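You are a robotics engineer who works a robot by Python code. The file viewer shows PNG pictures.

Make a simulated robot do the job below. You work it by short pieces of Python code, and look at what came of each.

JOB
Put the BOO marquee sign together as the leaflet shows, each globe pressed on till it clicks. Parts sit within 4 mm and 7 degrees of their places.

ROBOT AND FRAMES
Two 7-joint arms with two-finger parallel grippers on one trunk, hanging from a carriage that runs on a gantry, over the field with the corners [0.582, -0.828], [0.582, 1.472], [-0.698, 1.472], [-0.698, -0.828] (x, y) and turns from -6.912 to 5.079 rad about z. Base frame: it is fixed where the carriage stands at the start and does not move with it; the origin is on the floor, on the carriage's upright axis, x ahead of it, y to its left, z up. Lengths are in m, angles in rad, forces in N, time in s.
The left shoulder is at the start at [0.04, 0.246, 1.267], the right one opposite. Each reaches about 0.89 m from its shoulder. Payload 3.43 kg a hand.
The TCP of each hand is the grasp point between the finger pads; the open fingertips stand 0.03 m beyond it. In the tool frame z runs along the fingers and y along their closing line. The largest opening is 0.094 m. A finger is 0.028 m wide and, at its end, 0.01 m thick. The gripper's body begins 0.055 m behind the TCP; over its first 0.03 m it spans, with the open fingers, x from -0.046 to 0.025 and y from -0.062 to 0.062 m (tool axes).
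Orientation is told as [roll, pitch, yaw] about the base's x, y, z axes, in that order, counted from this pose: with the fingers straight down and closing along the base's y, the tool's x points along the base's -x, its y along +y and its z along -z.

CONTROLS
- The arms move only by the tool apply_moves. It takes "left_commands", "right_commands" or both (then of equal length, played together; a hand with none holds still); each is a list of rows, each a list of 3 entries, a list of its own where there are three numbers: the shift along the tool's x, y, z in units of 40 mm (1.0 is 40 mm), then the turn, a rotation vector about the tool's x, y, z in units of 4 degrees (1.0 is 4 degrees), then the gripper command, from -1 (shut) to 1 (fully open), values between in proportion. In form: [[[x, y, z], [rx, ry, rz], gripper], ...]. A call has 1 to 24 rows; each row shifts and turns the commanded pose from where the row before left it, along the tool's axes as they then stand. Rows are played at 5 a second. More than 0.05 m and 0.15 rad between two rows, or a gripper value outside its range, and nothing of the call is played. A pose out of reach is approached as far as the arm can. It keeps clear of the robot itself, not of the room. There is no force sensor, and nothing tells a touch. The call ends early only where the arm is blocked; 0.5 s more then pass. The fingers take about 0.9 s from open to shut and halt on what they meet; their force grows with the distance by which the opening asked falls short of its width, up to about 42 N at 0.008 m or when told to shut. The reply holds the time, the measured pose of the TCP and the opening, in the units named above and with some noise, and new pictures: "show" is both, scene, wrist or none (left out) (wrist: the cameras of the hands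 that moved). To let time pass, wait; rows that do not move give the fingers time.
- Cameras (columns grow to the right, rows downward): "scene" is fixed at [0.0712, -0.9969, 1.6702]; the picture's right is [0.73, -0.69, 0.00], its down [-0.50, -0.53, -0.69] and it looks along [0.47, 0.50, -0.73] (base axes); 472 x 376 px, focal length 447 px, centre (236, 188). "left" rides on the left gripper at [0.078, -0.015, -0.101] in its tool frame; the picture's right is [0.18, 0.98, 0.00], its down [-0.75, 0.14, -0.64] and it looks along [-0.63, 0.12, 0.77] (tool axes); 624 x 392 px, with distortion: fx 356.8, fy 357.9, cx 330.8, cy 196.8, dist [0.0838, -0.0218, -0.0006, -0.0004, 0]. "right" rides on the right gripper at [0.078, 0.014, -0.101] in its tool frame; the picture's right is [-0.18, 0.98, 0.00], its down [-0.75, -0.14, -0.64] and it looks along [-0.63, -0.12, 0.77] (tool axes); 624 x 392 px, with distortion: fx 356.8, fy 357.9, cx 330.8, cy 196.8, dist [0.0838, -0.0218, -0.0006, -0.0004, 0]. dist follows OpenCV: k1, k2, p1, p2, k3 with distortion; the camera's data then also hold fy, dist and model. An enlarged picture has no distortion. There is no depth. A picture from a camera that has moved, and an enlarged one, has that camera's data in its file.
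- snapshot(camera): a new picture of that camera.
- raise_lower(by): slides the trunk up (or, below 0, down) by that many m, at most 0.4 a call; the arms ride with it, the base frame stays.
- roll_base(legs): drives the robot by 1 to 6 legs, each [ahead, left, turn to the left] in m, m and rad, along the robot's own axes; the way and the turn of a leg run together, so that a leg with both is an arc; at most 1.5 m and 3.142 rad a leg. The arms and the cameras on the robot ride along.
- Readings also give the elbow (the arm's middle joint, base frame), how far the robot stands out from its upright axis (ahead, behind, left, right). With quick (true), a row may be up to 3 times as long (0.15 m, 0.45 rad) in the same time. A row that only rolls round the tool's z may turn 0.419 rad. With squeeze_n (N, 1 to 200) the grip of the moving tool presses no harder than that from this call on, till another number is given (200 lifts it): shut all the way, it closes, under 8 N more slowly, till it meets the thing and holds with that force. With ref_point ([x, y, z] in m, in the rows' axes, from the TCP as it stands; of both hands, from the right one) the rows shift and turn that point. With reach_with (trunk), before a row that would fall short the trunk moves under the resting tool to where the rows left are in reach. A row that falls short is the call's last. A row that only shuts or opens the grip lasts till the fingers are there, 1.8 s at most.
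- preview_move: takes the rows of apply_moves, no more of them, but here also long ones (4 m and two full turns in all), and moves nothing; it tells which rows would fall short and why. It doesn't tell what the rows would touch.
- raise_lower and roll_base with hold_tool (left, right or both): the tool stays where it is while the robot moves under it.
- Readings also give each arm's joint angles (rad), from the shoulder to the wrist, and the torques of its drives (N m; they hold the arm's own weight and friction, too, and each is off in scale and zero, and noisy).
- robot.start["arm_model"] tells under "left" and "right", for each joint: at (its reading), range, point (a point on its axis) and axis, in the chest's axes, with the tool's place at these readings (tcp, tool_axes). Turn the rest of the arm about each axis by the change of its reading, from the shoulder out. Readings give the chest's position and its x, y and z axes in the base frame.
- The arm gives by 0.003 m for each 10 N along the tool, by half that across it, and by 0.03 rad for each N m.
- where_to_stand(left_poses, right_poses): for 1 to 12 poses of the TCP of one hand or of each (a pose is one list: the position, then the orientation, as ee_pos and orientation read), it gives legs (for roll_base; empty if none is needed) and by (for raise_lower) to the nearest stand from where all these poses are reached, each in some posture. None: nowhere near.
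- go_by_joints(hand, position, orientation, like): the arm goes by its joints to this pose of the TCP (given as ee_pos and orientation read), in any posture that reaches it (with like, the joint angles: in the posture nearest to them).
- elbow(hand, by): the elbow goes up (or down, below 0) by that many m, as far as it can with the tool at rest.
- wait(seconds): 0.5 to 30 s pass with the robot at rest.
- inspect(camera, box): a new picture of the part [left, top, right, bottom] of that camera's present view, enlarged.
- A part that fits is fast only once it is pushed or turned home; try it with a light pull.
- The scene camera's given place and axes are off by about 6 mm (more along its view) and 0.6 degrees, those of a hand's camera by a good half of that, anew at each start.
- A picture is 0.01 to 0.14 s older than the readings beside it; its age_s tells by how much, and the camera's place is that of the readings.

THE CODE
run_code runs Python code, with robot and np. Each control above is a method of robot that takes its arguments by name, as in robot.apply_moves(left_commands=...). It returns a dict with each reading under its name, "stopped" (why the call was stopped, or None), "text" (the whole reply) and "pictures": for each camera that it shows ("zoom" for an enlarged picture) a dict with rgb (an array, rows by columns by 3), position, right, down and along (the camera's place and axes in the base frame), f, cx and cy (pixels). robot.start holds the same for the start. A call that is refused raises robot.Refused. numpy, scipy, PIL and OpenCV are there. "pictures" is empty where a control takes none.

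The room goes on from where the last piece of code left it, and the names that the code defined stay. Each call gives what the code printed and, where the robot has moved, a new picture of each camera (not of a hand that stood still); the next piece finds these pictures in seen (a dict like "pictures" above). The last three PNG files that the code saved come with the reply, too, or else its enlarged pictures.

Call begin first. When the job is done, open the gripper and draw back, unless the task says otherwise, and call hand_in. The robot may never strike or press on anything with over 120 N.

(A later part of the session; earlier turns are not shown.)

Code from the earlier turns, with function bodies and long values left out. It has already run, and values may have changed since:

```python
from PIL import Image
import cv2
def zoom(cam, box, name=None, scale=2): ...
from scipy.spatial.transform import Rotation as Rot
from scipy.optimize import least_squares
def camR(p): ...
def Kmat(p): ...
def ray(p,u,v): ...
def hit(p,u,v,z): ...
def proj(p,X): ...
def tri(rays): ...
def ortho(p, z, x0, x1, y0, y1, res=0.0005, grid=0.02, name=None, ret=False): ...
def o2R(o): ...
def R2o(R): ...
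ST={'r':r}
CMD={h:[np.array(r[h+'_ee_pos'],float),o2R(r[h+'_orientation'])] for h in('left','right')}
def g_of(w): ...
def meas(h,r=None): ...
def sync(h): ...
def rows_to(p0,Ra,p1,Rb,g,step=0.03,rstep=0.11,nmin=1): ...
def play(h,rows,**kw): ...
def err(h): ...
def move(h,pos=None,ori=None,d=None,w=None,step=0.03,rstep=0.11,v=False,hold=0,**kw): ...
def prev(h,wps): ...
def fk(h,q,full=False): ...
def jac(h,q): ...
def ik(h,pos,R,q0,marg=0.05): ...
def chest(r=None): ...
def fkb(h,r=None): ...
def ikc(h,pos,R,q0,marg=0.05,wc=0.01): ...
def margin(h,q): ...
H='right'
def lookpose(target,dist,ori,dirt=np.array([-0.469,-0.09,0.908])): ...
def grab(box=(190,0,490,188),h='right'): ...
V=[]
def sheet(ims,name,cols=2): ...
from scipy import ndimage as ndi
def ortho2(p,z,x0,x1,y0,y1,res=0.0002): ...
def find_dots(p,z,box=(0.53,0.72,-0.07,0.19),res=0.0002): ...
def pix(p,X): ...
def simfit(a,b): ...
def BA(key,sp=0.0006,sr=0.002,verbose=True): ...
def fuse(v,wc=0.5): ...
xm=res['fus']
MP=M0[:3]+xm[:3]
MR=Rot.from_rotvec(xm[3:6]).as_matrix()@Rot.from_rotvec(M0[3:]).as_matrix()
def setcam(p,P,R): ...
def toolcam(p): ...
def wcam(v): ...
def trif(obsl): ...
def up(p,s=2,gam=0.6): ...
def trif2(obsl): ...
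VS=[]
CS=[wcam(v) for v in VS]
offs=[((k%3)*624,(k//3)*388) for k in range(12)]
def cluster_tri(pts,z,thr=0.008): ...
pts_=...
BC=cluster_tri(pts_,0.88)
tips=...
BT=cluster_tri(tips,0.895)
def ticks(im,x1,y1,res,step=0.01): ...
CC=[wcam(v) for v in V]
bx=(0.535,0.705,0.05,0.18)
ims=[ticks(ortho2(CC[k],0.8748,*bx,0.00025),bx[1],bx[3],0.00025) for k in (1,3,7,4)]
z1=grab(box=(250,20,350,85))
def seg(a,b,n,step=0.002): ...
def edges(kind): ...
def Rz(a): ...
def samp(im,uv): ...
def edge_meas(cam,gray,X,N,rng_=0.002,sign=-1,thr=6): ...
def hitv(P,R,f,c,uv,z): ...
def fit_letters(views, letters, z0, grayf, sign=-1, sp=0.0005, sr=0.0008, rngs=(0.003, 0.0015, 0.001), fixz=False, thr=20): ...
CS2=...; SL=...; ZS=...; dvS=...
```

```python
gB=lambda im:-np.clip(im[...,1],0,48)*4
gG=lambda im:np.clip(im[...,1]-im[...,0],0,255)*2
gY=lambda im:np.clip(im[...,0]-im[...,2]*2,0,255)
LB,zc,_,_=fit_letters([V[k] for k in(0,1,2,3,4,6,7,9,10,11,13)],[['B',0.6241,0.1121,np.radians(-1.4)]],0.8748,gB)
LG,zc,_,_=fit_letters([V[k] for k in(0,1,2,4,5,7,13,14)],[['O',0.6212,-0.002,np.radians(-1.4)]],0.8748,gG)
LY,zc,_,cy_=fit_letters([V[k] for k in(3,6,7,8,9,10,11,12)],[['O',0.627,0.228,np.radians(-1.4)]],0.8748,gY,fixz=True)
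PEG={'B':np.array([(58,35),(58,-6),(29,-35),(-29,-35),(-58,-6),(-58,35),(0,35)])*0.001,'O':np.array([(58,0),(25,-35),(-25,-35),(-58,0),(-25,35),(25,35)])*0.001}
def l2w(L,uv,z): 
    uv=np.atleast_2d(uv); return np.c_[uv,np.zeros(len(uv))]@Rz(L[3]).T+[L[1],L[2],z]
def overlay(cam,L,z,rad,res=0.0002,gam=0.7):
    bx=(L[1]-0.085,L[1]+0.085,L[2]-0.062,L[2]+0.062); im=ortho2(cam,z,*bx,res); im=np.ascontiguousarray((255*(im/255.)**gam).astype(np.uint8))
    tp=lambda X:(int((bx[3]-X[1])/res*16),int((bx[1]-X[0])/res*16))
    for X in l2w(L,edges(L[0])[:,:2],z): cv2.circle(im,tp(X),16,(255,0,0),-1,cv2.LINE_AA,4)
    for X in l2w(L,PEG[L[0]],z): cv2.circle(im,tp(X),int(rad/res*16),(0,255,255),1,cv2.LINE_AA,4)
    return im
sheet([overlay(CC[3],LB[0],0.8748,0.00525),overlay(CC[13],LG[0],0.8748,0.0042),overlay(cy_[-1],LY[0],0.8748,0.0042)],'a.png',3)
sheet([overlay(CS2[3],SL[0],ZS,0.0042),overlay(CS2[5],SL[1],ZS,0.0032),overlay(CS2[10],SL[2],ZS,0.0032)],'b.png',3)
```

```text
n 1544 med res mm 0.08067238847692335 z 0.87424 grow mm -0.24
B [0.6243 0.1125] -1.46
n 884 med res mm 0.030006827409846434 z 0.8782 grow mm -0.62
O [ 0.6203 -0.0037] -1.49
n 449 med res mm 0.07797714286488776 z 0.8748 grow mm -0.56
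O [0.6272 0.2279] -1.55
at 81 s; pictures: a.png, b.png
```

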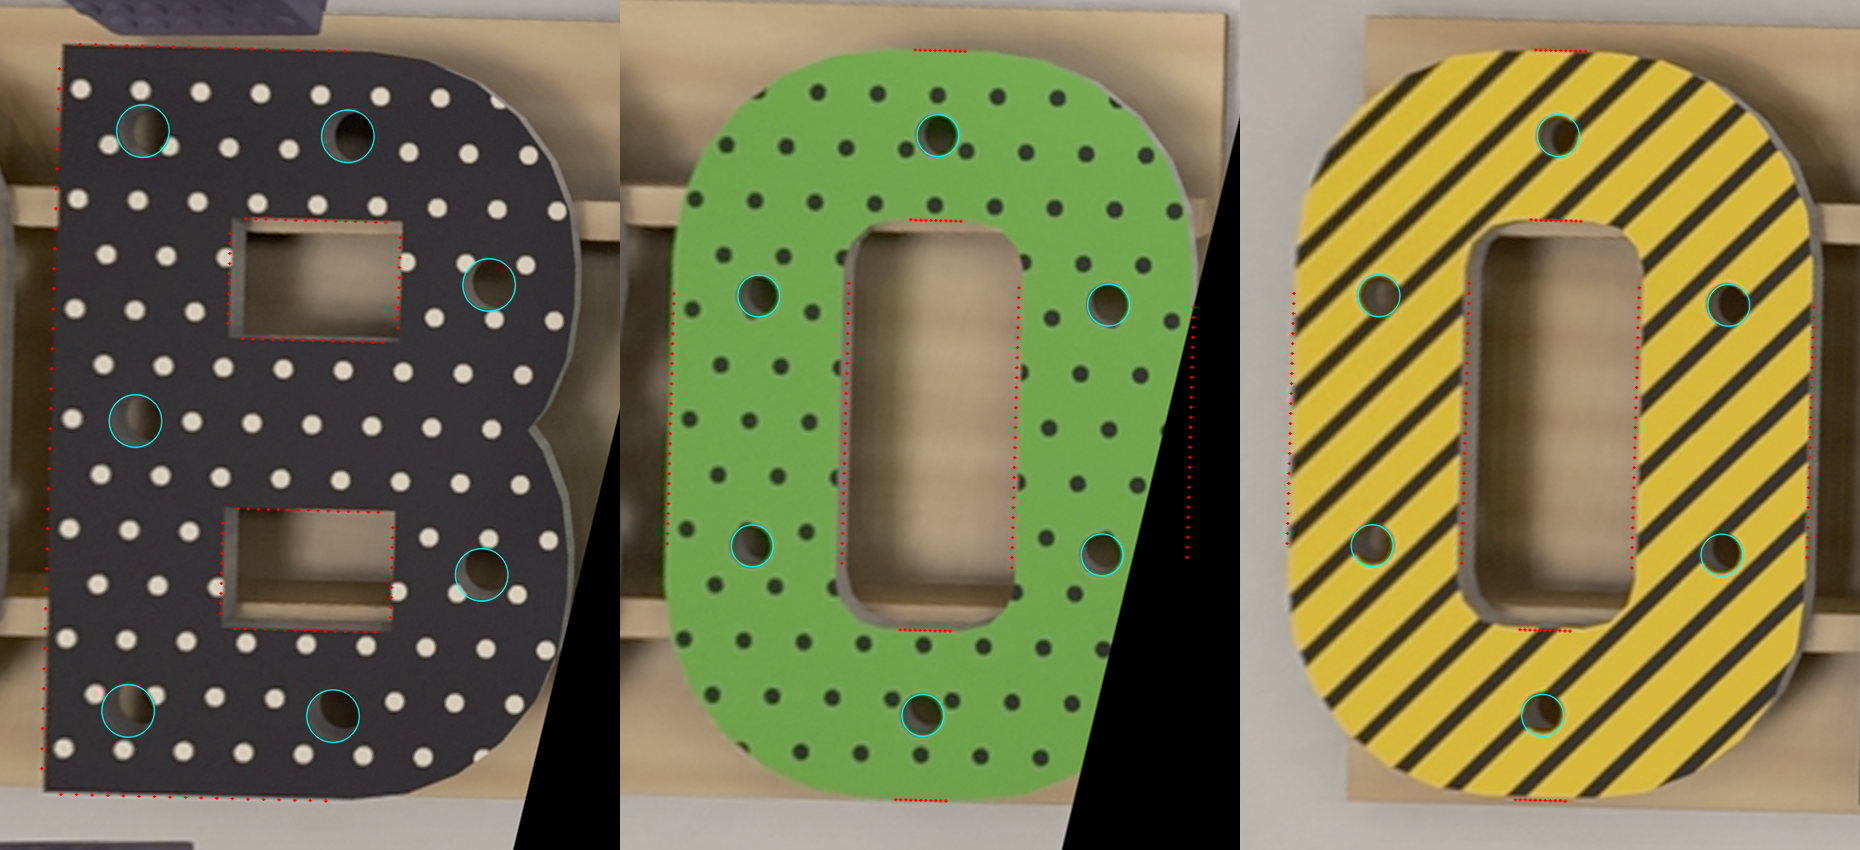

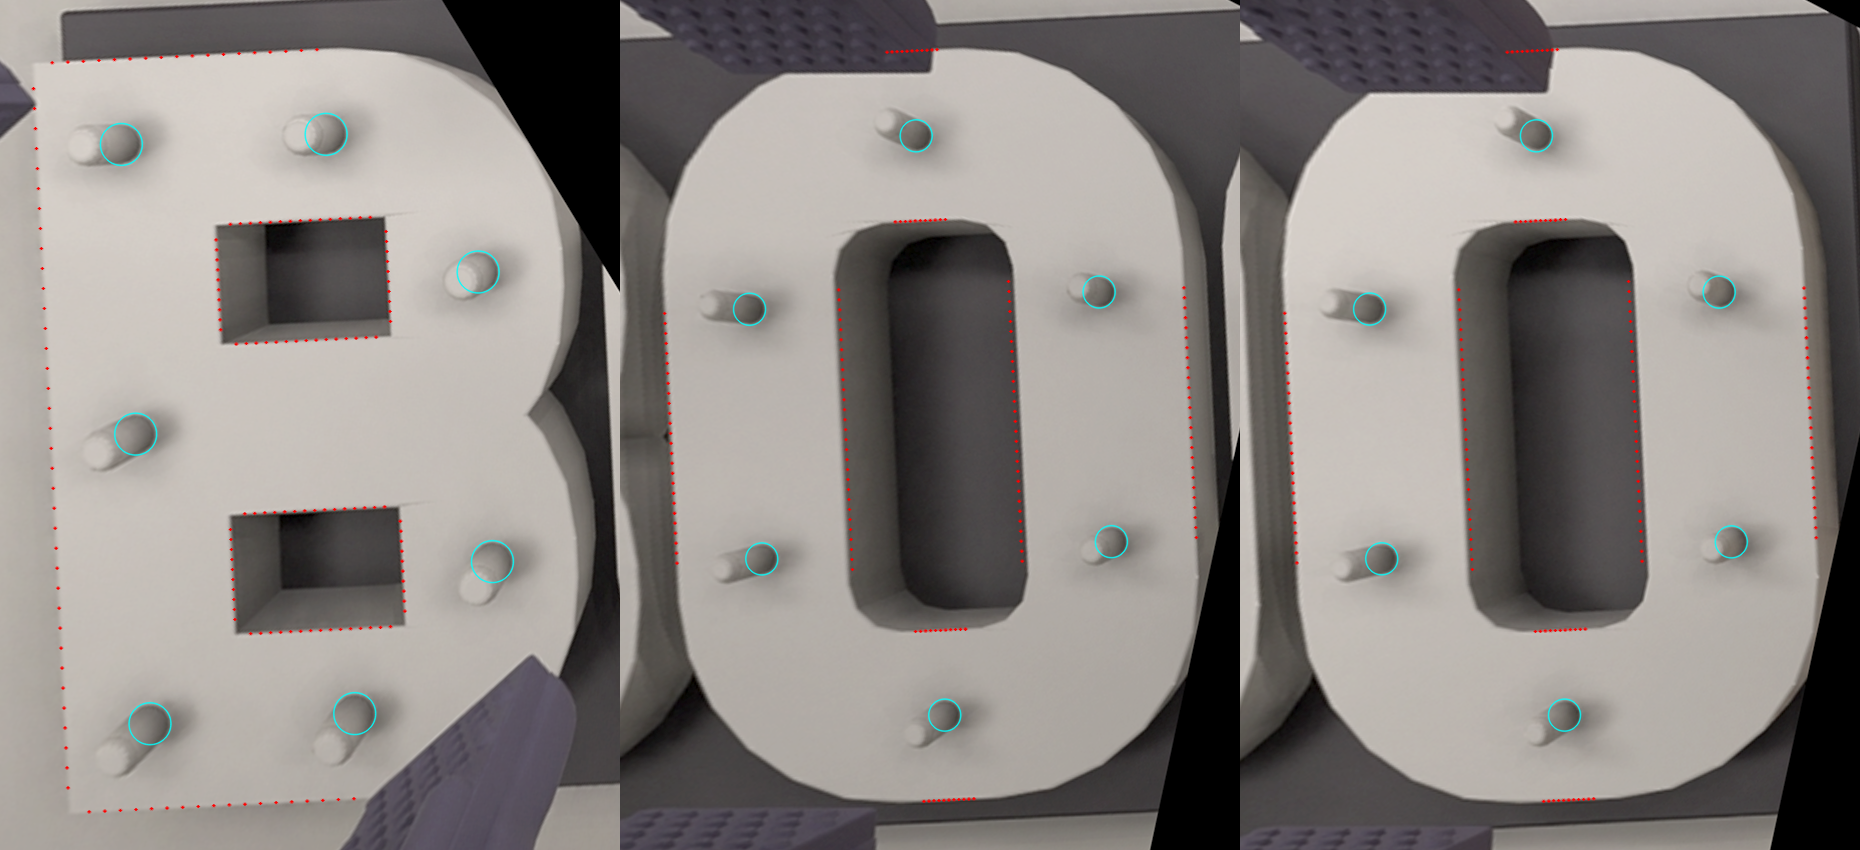

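```python
_edges0=edges
def edges(kind):
    E=_edges0(kind).copy()
    if kind=='O':
        k=np.abs(np.abs(E[:,1])-0.017)<1e-6; E[k,1]=np.sign(E[k,1])*0.0179
        k=np.abs(np.abs(E[:,1])-0.052)<1e-6; E[k,1]=np.sign(E[k,1])*0.0524
    return E
SL,ZS,dvS,CS2=fit_letters(VS,SL,0.884,lambda im:im.mean(2),rngs=(0.0015,0.001))
LG,zc,_,_=fit_letters([V[k] for k in(0,1,2,4,5,7,13,14)],[['O',0.6212,-0.002,np.radians(-1.4)]],0.8748,gG)
LY,zc,_,cy_=fit_letters([V[k] for k in(3,6,7,8,9,10,11,12)],[['O',0.627,0.228,np.radians(-1.4)]],0.8748,gY,fixz=True)
XY=xm[9+6*len(V):].reshape(-1,2)
for L,k in((LB[0],XY[:,1]>0.056),(LG[0],XY[:,1]<0.056)):
    U=(np.c_[XY[k],np.zeros(k.sum())]-[L[1],L[2],0])@Rz(L[3])*1000
    U=U[np.lexsort((U[:,1],U[:,0].round(-0).astype(int)//3))]
    print(U[:,:2].round(1).tolist())
```

```text
n 2709 med res mm 0.07683468076112203 z 0.88315 grow mm -0.08
B [ 0.5456 -0.1653] 2.81
O [ 0.5512 -0.2776] 2.83
O [ 0.5567 -0.39  ] 2.8
n 961 med res mm 0.0469574100982604 z 0.87383 grow mm -0.17
O [ 0.6213 -0.0037] -1.49
n 482 med res mm 0.05673757721517367 z 0.8748 grow mm -0.56
O [0.6273 0.2287] -1.54
[[-66.0, -24.1], [-66.0, -12.1], [-66.1, -0.2], [-66.1, 11.8], [-66.1, 23.8], [-66.1, 35.8], [-66.1, 47.8], [-55.1, -42.1], [-55.1, -30.1], [-55.1, -18.2], [-55.1, 5.8], [-55.1, 17.8], [-55.0, 41.8], [-44.1, -48.1], [-44.1, -36.1], [-44.1, -24.1], [-44.1, -12.2], [-44.1, -0.2], [-44.1, 11.8], [-44.1, 23.8], [-44.1, 35.8], [-44.1, 47.8], [-33.1, -42.1], [-33.2, -30.1], [-33.1, 18.0], [-33.1, 29.8], [-33.1, 41.8], [-22.1, -48.1], [-22.1, -36.1], [-22.1, -24.2], [-22.1, 23.8], [-22.1, 35.8], [-22.1, 47.8], [-11.1, -42.1], [-11.1, -30.2], [-11.1, -18.2], [-11.1, -6.2], [-11.1, 5.8], [-11.1, 17.8], [-11.1, 29.8], [-11.1, 41.8], [-0.1, -36.1], [-0.1, -24.2], [-0.1, -12.2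], [-0.1, -0.2], [-0.1, 11.8], [-0.1, 23.8], [-0.1, 47.8], [10.9, -42.2], [10.9, -30.2], [10.9, -18.2], [10.9, -6.2], [10.9, 5.8], [10.9, 17.8], [10.9, 29.8], [10.9, 41.8], [21.9, -48.1], [21.9, -36.1], [21.9, -24.2], [21.9, 23.8], [21.9, 35.8], [21.9, 47.8], [32.9, -42.2], [32.9, -30.1], [32.9, 18.0], [32.9, 29.8], [32.9, 41.8], [43.9, -36.2], [43.9, -24.2], [43.9, -12.2], [43.9, -0.2], [43.9, 11.8], [43.9, 23.8], [43.9, 35.8], [43.9, 47.8], [54.9, -30.2], [54.9, -18.2], [54.9, 5.8], [54.9, 17.8], [54.9, 41.8], [65.9, -24.2], [65.9, -12.2], [65.9, -0.2], [65.9, 11.8], [65.9, 23.8], [65.9, 35.8], [65.9, 47.8]]
[[-66.0, -23.8], [-66.0, -11.8], [-66.0, 0.2], [-66.0, 12.2], [-66.0, 24.1], [-55.0, -29.8], [-55.0, -17.8], [-55.0, 6.2], [-55.0, 18.2], [-55.1, 30.1], [-44.0, -35.8], [-44.0, -23.8], [-44.1, -11.8], [-44.1, 0.2], [-44.1, 12.2], [-44.1, 24.1], [-44.1, 36.1], [-33.0, -41.8], [-33.1, -29.8], [-33.1, 30.1], [-33.1, 42.1], [-22.1, -47.8], [-22.1, -23.8], [-22.1, 24.1], [-22.1, 48.1], [-11.1, -41.8], [-11.1, -29.8], [-11.1, 30.1], [-11.1, 42.1], [-0.1, -47.8], [-0.1, -35.8], [-0.1, -23.8], [-0.1, 24.1], [-0.1, 36.1], [-0.1, 48.1], [10.9, -41.8], [10.9, -29.8], [10.9, 30.1], [10.9, 42.1], [21.9, -47.8], [21.9, -23.8], [21.9, 24.1], [21.9, 48.1], [32.9, -41.8], [32.9, -29.8], [32.9, 30.1], [32.9, 42.1], [43.9, -35.8], [43.8, -23.8], [43.9, -11.8], [43.9, 0.2], [43.9, 12.2], [43.9, 24.1], [43.9, 36.1], [54.9, -29.8], [54.8, -17.8], [54.9, 6.2], [54.8, 18.2], [54.8, 30.2], [65.8, -23.8], [65.8, -11.8], [65.8, 0.2], [65.8, 12.1], [65.8, 24.1]]
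at 81 s; pictures: none, as the robot has not moved
```

```python
def cam_in(cam,Po,Ro): return setcam(cam,Ro.T@(np.array(cam['position'])-Po),Ro.T@camR(cam))
def dots_pose(cam,Po,Ro,kind,it=2):
    for _ in range(it):
        c=cam_in(cam,Po,Ro); d=find_dots(c,0.,box=(-0.08,0.08,-0.056,0.056)); d=d[d[:,2]==kind][:,:2]
        sh=np.zeros(2)
        for __ in range(3):
            i=np.round((d[:,0]-sh[0])/0.011); j=np.round((d[:,1]-sh[1]-0.006*(i%2))/0.012); Lt=np.c_[i*0.011,j*0.012+0.006*(i%2)]; sh=np.median(d-Lt,0)
        e=np.linalg.norm(simfit(d,Lt)(d)-Lt,axis=1); k=e<0.0008
        uv=proj(c,np.c_[d[k],np.zeros(k.sum())]); X=np.c_[Lt[k],np.zeros(k.sum())]
        def f(x): return (proj(cam,X@(Ro@Rot.from_rotvec(x[3:]).as_matrix()).T+Po+x[:3])-uv).ravel()
        s=least_squares(f,np.zeros(6),x_scale=0.001); Po=Po+s.x[:3]; Ro=Ro@Rot.from_rotvec(s.x[3:]).as_matrix()
    print('dots',k.sum(),'of',len(d),'rms',np.sqrt(np.mean(s.fun**2)).round(3))
    return Po,Ro
def show_pose(n,P,R): print(n,(P*1000).round(2),np.degrees(Rot.from_matrix(R).as_euler('xyz')).round(2))
ZC=0.8746
LBc=LB[0]; yawB=np.pi/2+LBc[3]
move(H,[0.56,-0.15,1.0],[0,0,1.57])
move(H,[LBc[1],LBc[2],0.99],[0,0,yawB],w=0.044)
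move(H,[LBc[1],LBc[2],ZC+0.03+0.012],step=0.02,hold=2,v=True)
v=grab(box=(120,0,560,276)); c=wcam(v)
Po,Ro=dots_pose(c,np.array([LBc[1],LBc[2],ZC]),Rz(LBc[3]),0); show_pose('world',Po,Ro)
P,R=v['fus']; show_pose('in tool',R.T@(Po-P),R.T@Ro)
Image.fromarray(up(v,2,0.7)).save('a.png')
```

```text
right pos [0.6259, 0.112, 0.9169] ori [-0.003, 0.0, 1.546] err mm [ 1.6 -0.5  0.3] deg [-0.   -0.17  0.04] w 0.0442 q [1.248, 0.307, -1.883, 1.473, -1.129, -0.267, 1.18]
dots 62 of 62 rms 0.055
world [623.6  112.42 874.47] [-0.03 -0.1  -1.5 ]
in tool [-0.24  1.66 42.27] [179.97  -0.03 -89.91]
at 87 s; pictures: scene, right, a.png
```

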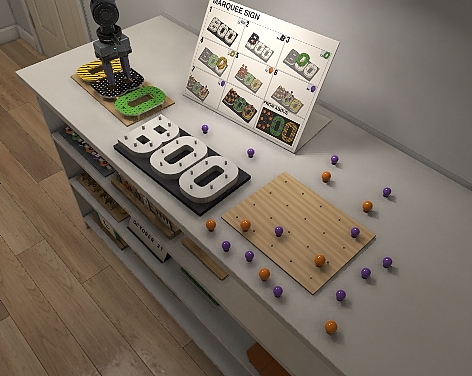

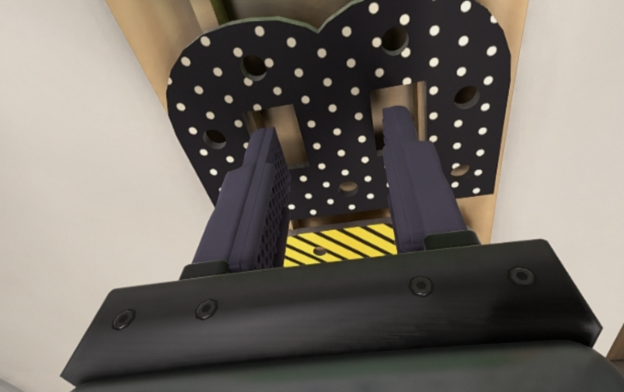

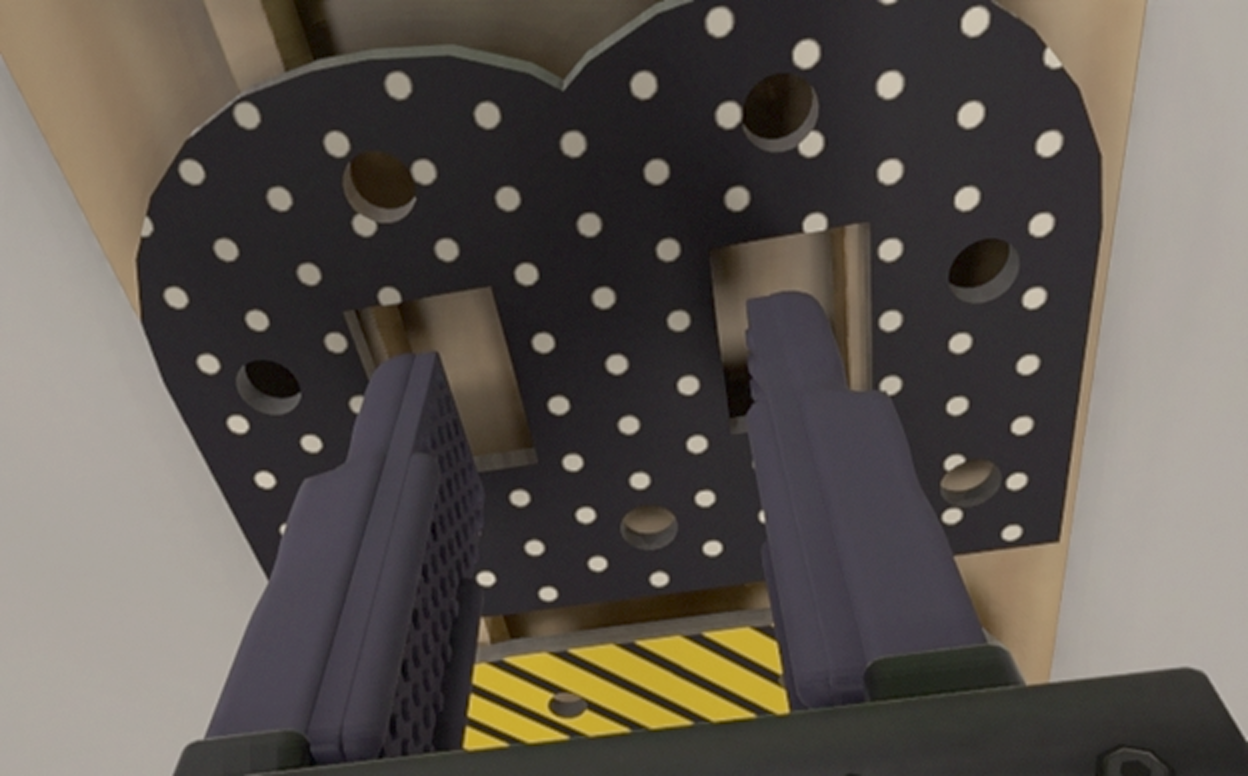

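```python
def in_tool(v,Pg,Rg,kind): return dots_pose(toolcam(v['p']),np.array(Pg,float),Rg,kind)
Pt,Rt=R.T@(Po-P),R.T@Ro
move(H,d=CMD[H][1]@np.array([Pt[0],Pt[1],0.008]),step=0.005,hold=1)
v=grab(box=(120,0,560,276)); Pt,Rt=in_tool(v,[0,0,0.034],Rt,0); show_pose('in tool',Pt,Rt)
if np.abs(Pt[:2]).max()<0.0015:
    move(H,d=CMD[H][1]@np.array([Pt[0]*.7,Pt[1]*.7,Pt[2]-0.020]),step=0.004,hold=1,v=True)
    v=grab(box=(120,0,560,276)); Pt,Rt=in_tool(v,[0,0,0.020],Rt,0); show_pose('in tool',Pt,Rt)
Image.fromarray(up(v,2,0.7)).save('a.png')
```

```text
dots 63 of 63 rms 0.056
in tool [ 0.24  0.27 34.65] [179.92  -0.1  -89.96]
right pos [0.6238, 0.1132, 0.8948] ori [-0.003, 0.0, 1.544] err mm [1.3 0.5 0.9] deg [-0.   -0.17 -0.07] w 0.0442 q [1.21, 0.29, -1.901, 1.419, -1.089, -0.279, 1.145]
dots 59 of 59 rms 0.055
in tool [ 0.15 -0.65 19.51] [179.98  -0.08 -89.98]
at 89 s; pictures: scene, right, a.png
```

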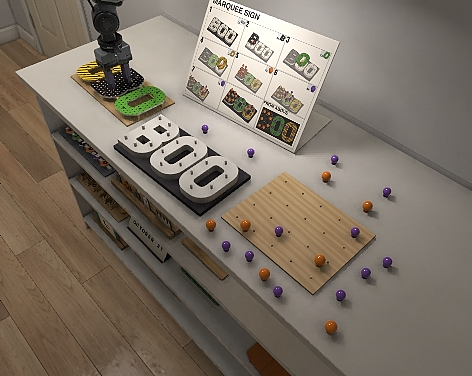

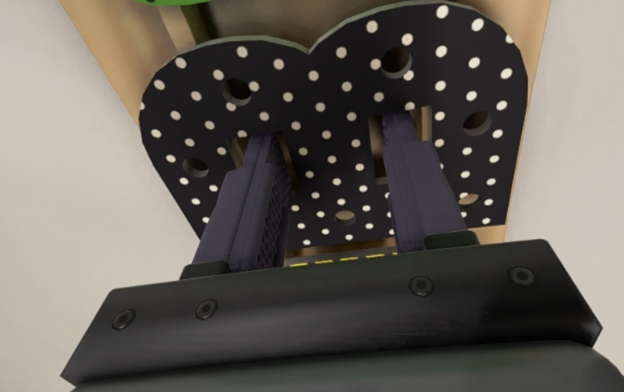

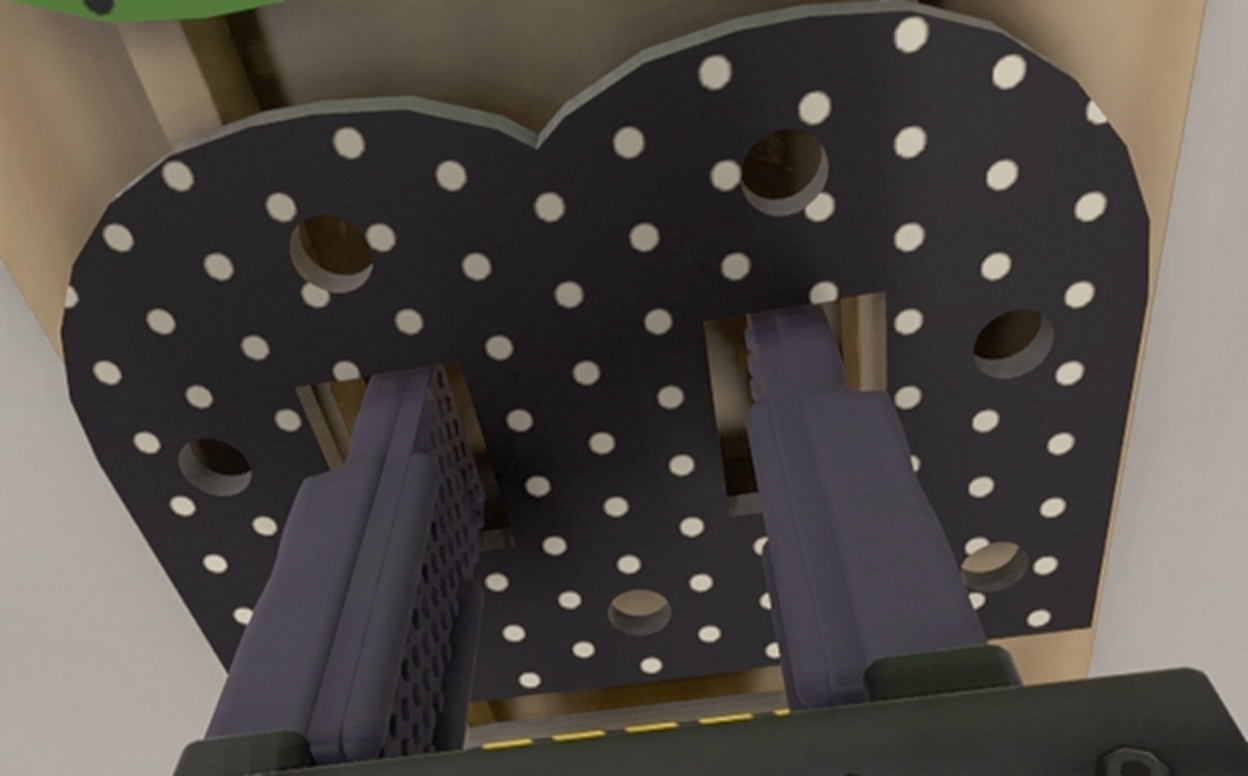

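```python
c=cam_in(toolcam(v['p']),Pt,Rt)
for top,bot in [((731,516),(727,497)),((514,547),(511,529))]:
    X=hit(c,top[0]/2,top[1]/2,0); o,d=ray(c,bot[0]/2,bot[1]/2); print(X*1000,(o+d*(X[1]-o[1])/d[1])*1000)
zz=grab(box=(360,150,420,200)); Image.fromarray(up(zz,1,0.6)).save('a.png')
move(H,d=CMD[H][1]@np.array([0,-0.0004,-0.005]),step=0.004,hold=1)
v=grab(box=(120,0,560,276)); Pt,Rt=in_tool(v,[0,0,0.0245],Rt,0); show_pose('in tool',Pt,Rt)
```

```text
[-17.2345  16.8985   0.    ] [-17.0399  16.8985  -4.9055]
[17.4354 17.082   0.    ] [18.287  17.082  -4.7394]
dots 61 of 61 rms 0.065
in tool [ 0.95  0.17 24.36] [179.93  -0.09 -89.92]
at 89 s; pictures: scene, right, a.png
```

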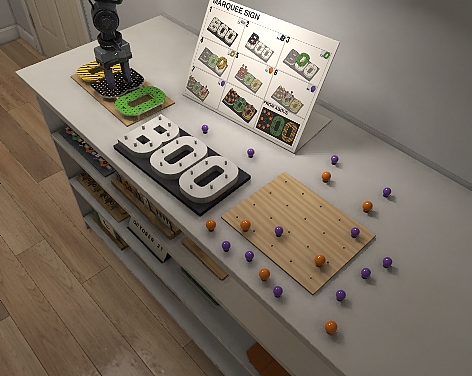

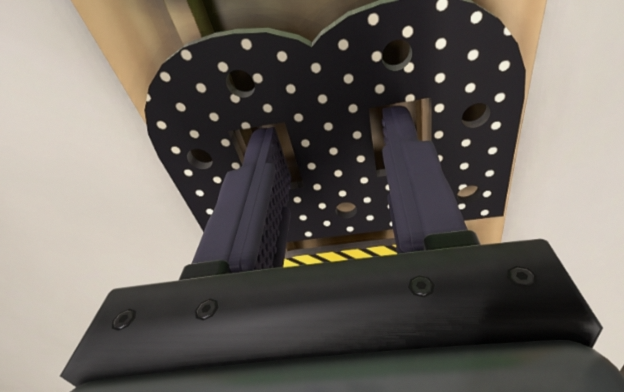

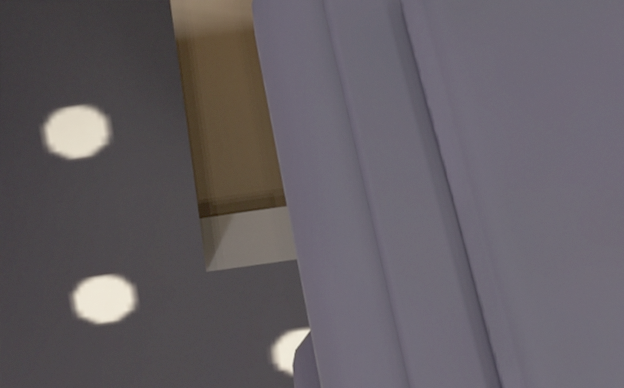

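```python
def grip(h,w,n=1,**kw):
    r=play(h,[[[0,0,0],[0,0,0],g_of(w)]]*n,**kw); return r
move(H,d=CMD[H][1]@np.array([0.0006,0,0.001]),step=0.004)
r=grip(H,0,squeeze_n=25); r=robot.wait(seconds=0.5); ST['r']=r; print(r['right_gripper_width'],r['right_joint torques'])
v=grab(box=(120,0,560,276)); Pt,Rt=in_tool(v,[0,0,0.0235],Rt,0); show_pose('in tool',Pt,Rt)
move(H,d=[0,0,0.012],step=0.003,hold=1,v=True)
v=grab(box=(120,0,560,276)); Pt,Rt=in_tool(v,Pt,Rt,0); show_pose('in tool',Pt,Rt)
```

```text
0.0331 [19.26, -0.96, 7.67, 1.56, -0.04, 0.0, 0.02]
dots 61 of 61 rms 0.056
in tool [-0.76 -0.07 22.99] [179.9   -0.08 -90.07]
right pos [0.6242, 0.1132, 0.9115] ori [-0.003, -0.002, 1.546] err mm [1.3 1.1 1.6] deg [ 0.11 -0.17  0.04] w 0.0331 q [1.241, 0.3, -1.901, 1.461, -1.11, -0.269, 1.176]
dots 56 of 56 rms 0.041
in tool [-0.75 -0.08 22.99] [179.91  -0.09 -90.07]
at 92 s; pictures: scene, right, 156_zoom.png, 158_zoom.png
```

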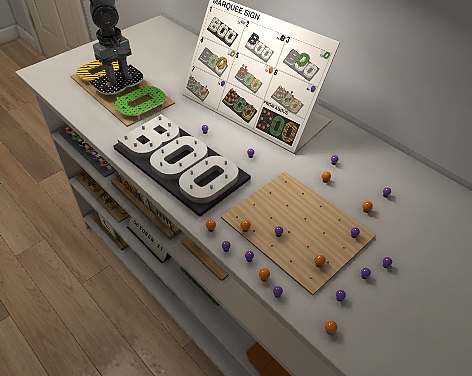

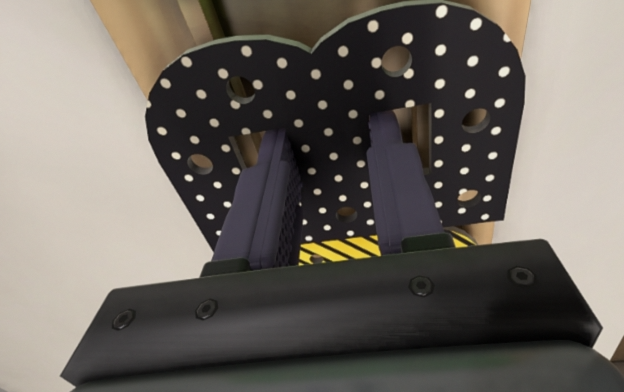

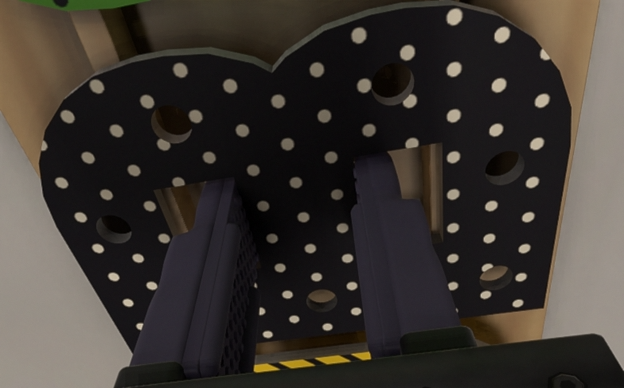

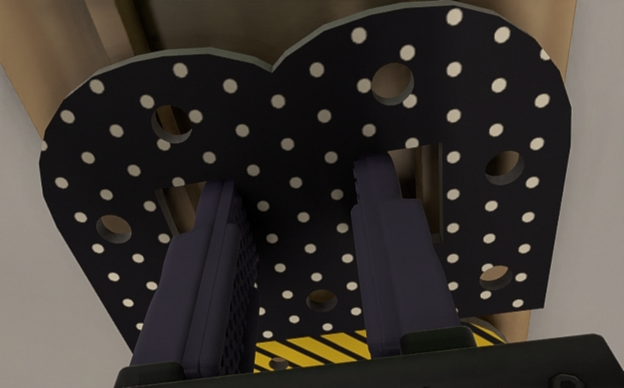

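```python
ZS=0.8834
SL=[['B',0.5456,-0.1655,np.radians(2.82)],['O',0.5512,-0.2777,np.radians(2.82)],['O',0.5567,-0.3898,np.radians(2.82)]]
def tcp_for(L,ztop,Pt,Rt):
    R=Rz(L[3])@Rt.T; return np.array([L[1],L[2],ztop])-R@Pt,R
move(H,d=[0,0,0.055],step=0.015)
p,R=tcp_for(SL[0],ZS+0.06,Pt,Rt); move(H,p,R,step=0.02)
p,R=tcp_for(SL[0],ZS+0.005+0.022,Pt,Rt); move(H,p,R,step=0.008,hold=2,v=True)
v=fuse(grab(box=(120,0,560,276)),0.2); Pt,Rt=in_tool(v,Pt,Rt,0); show_pose('in tool',Pt,Rt)
for k in('cmd','meas','pic','fk'): print(k,((v[k][0]-p)*1000).round(1),np.degrees(Rot.from_matrix(v[k][1]@R.T).as_rotvec()).round(2))
Image.fromarray(up(v,2,0.7)).save('a.png')
zoom('scene',[108,95,198,170],'b.png');
```

```text
right pos [0.5458, -0.1662, 0.9336] ori [-0.008, -0.004, 1.616] err mm [0.3 0.1 0.2] deg [ 0.15 -0.37 -0.16] w 0.0331 q [1.286, 1.114, -1.983, 1.88, -0.949, -0.312, 0.646]
dots 64 of 64 rms 0.027
in tool [-0.76 -0.08 23.01] [179.92  -0.1  -90.08]
cmd [-0. -0. -0.] [-0. -0. -0.]
meas [0.3 0.1 0.2] [ 0.15 -0.37 -0.16]
pic [0.9 0.6 0.9] [ 0.11 -0.36 -0.14]
fk [ 0.5  0.3 -0.4] [ 0.1  -0.3  -0.13]
at 99 s; pictures: scene, right, a.png, b.png
```

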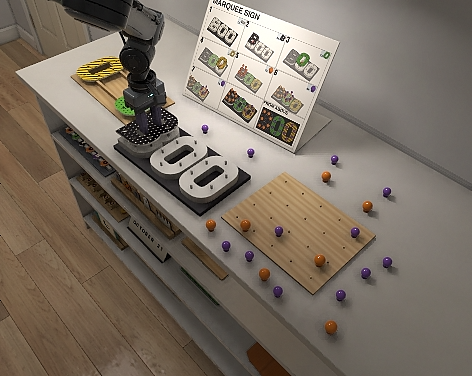

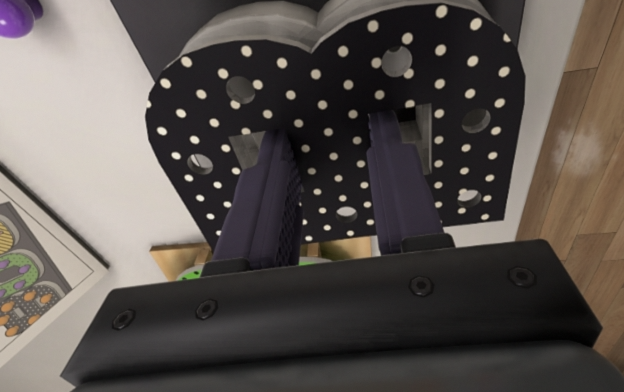

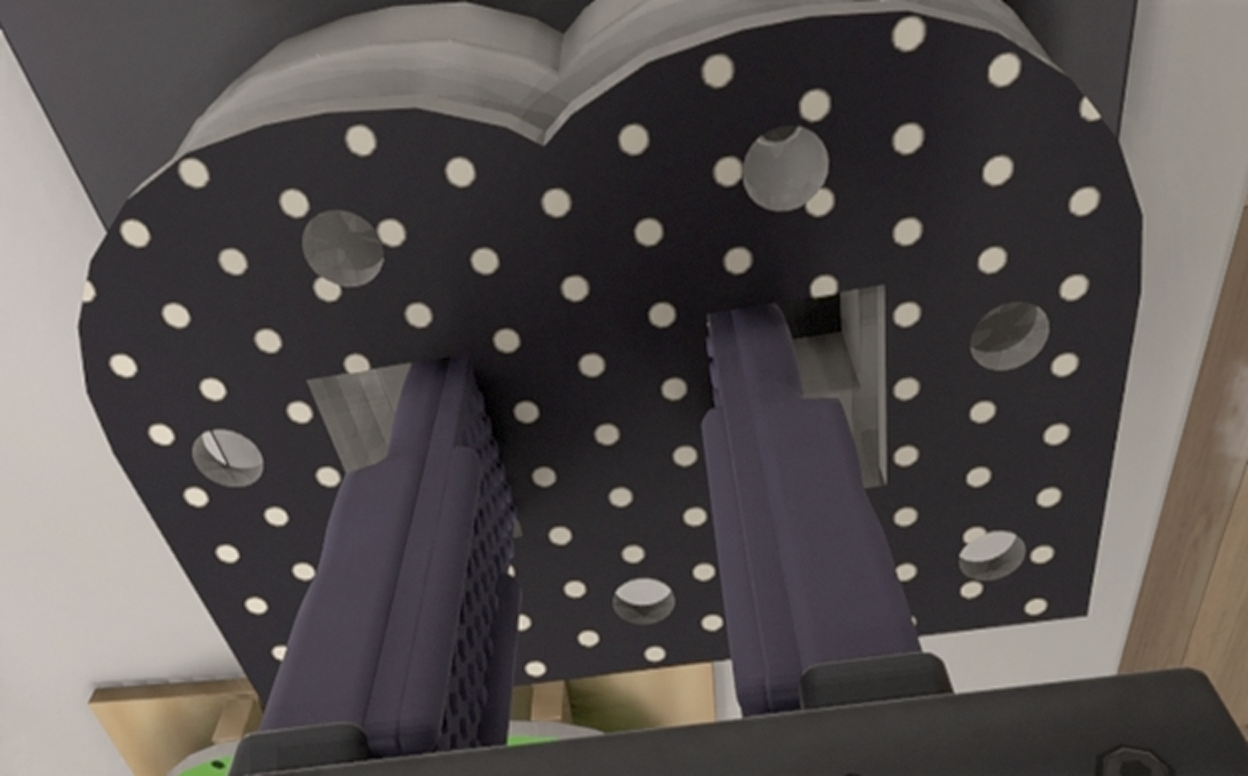

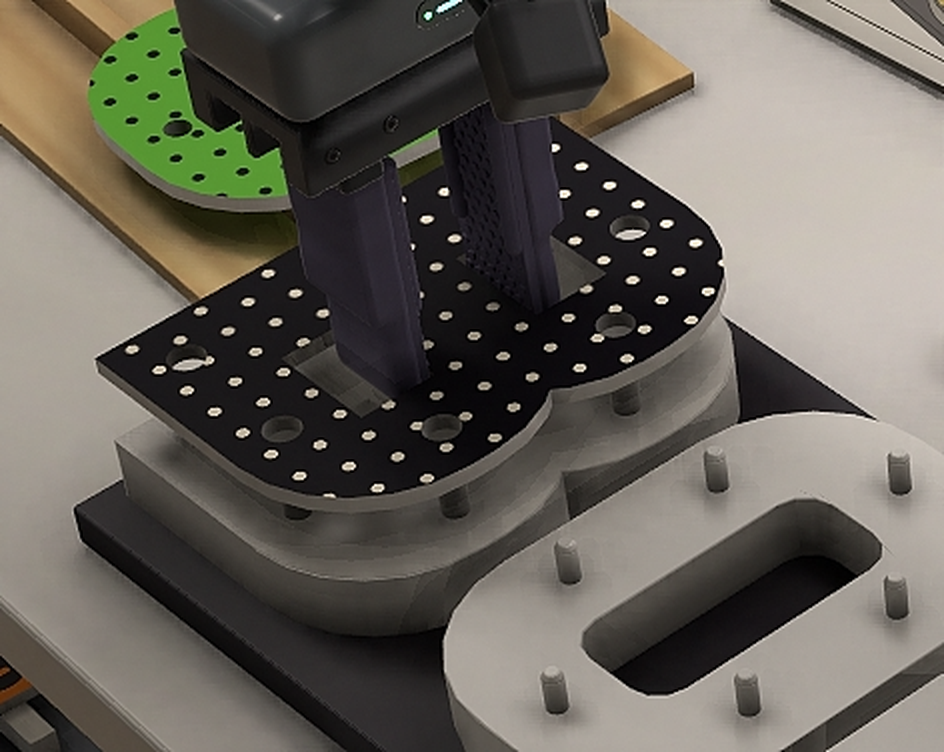

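```python
def peg_h(cam,L,px,res=0.0002):
    X=np.array([L[1]+0.085-px[1]*res,L[2]+0.062-px[0]*res,ZS]); o=np.array(cam['position']); pg=l2w(L,PEG[L[0]],ZS); b=pg[np.argmin(np.linalg.norm(pg-X,axis=1))]
    return (o[2]-ZS)*(1-np.linalg.norm((b-o)[:2])/np.linalg.norm((X-o)[:2]))
print(peg_h(CS2[3],SL[0],(86,146)),peg_h(CS2[3],SL[0],(113,759)),peg_h(CS2[5],SL[1],(710-620,304)),peg_h(CS2[5],SL[1],(724-620,569)))
def tau(h,n=1):
    T=[ST['r'][h+'_joint torques']]
    return np.mean(T,0)
def force(h,t0,t1=None):
    q=ST['r'][h+'_joint angles']; J=jac(h,q); t1=tau(h) if t1 is None else t1
    # force that the tool exerts (base axes), taken to act at the fingertips
    return np.linalg.lstsq(J[:3].T,t1-t0,rcond=None)[0]
t0=tau(H)
for dz in(0.005,0.004,0.003,0.003):
    move(H,d=[0,0,-dz],step=0.002,hold=1); 
    v=grab(box=(120,0,560,276)); P2,R2=in_tool(v,Pt,Rt,0)
    print('cover bottom above seat',((meas(H)[0][2]-P2[2]-0.005-ZS)*1000).round(1),'err',err(H)[0].round(1),'F',force(H,t0).round(1)); show_pose('in tool',P2,R2)
    if abs(P2[2]-Pt[2])>0.0004 or np.abs(Rot.from_matrix(R2@Rt.T).as_rotvec()).max()>0.008: break
Image.fromarray(up(v,2,0.7)).save('a.png')
zoom('scene',[108,95,198,170],'b.png');
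```

```text
0.010683739069846807 0.011614022475586929 0.011197302283225881 0.010948428714036399
dots 62 of 62 rms 0.024
cover bottom above seat 15.3 err [-0.  -0.5 -1.7] F [-0.2  0.3 -0.1]
in tool [-0.76 -0.08 23.01] [179.92  -0.1  -90.08]
dots 64 of 64 rms 0.046
cover bottom above seat 13.5 err [1.6 0.5 0.5] F [-1.2  0.1  1.9]
in tool [-0.76 -0.08 23.01] [179.92  -0.1  -90.08]
dots 65 of 65 rms 0.067
cover bottom above seat 9.8 err [ 1.7 -0.1 -0.2] F [-0.4  0.   0.5]
in tool [-0.76 -0.08 23.  ] [179.9   -0.1  -90.08]
dots 64 of 64 rms 0.025
cover bottom above seat 6.4 err [ 1.7 -0.1 -0.6] F [-0.9 -0.4  2. ]
in tool [-0.76 -0.08 23.01] [179.92  -0.1  -90.08]
at 102 s; pictures: scene, right, a.png, b.png
```

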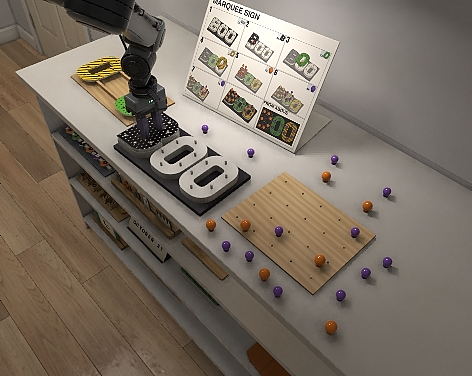

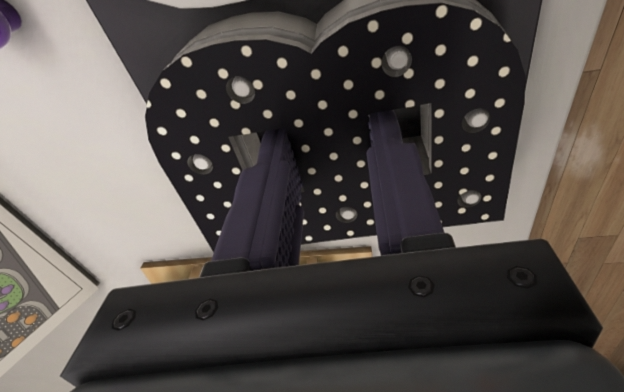

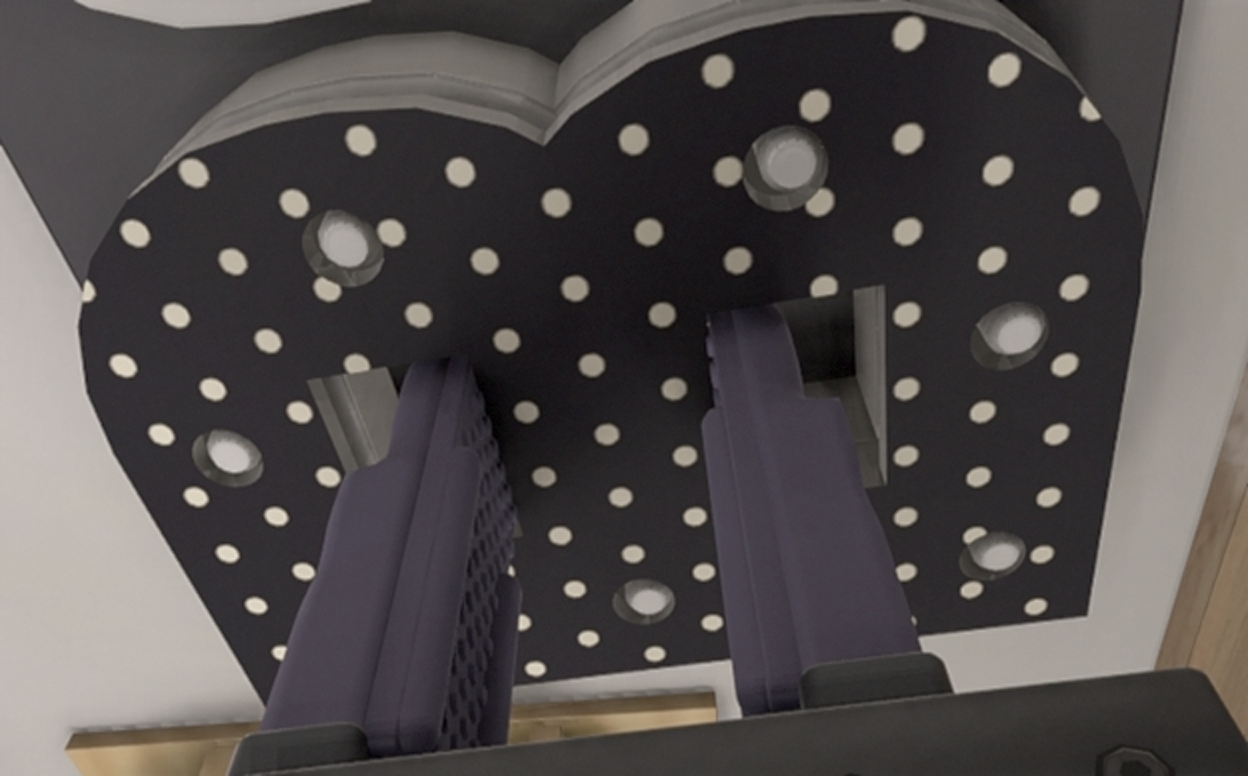

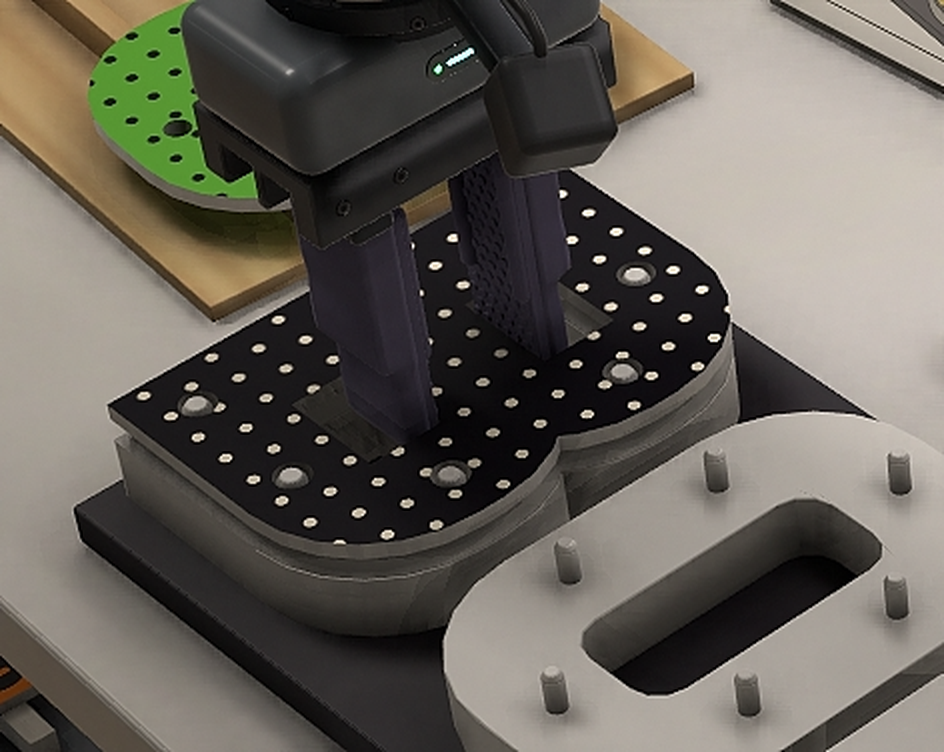

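```python
move(H,d=[-0.0007,0,-0.004],step=0.002,hold=1)
print('cover bottom above seat',((meas(H)[0][2]-P2[2]-0.005-ZS)*1000).round(1),'err',err(H)[0].round(1),'F',force(H,t0).round(1))
r=grip(H,0.043); r=robot.wait(seconds=0.5); ST['r']=r; print(r['right_gripper_width'])
v=fuse(grab(box=(120,0,560,276)),0.2); P2,R2=in_tool(v,Pt,Rt,0); show_pose('in tool',P2,R2)
move(H,d=[0,0,0.02],step=0.005); move(H,d=[0,0,0.04],step=0.015,hold=1)
v=fuse(grab(box=(120,0,560,276)),0.3); Po,Ro=dots_pose(wcam(v),np.array([SL[0][1],SL[0][2],ZS+0.005]),Rz(SL[0][3]),0); show_pose('world',Po,Ro)
Image.fromarray(up(v,2,0.7)).save('a.png')
zoom('scene',[108,95,198,170],'b.png');
```

```text
cover bottom above seat 3.8 err [ 1.4 -0.4  0.8] F [-2.  -1.2  4.8]
0.043
dots 59 of 59 rms 0.088
in tool [-0.71 -0.14 25.94] [179.85  -0.41 -90.06]
dots 64 of 64 rms 0.061
world [ 546.28 -164.89  888.33] [ 0.05 -0.06  2.67]
at 106 s; pictures: scene, right, a.png, b.png
```

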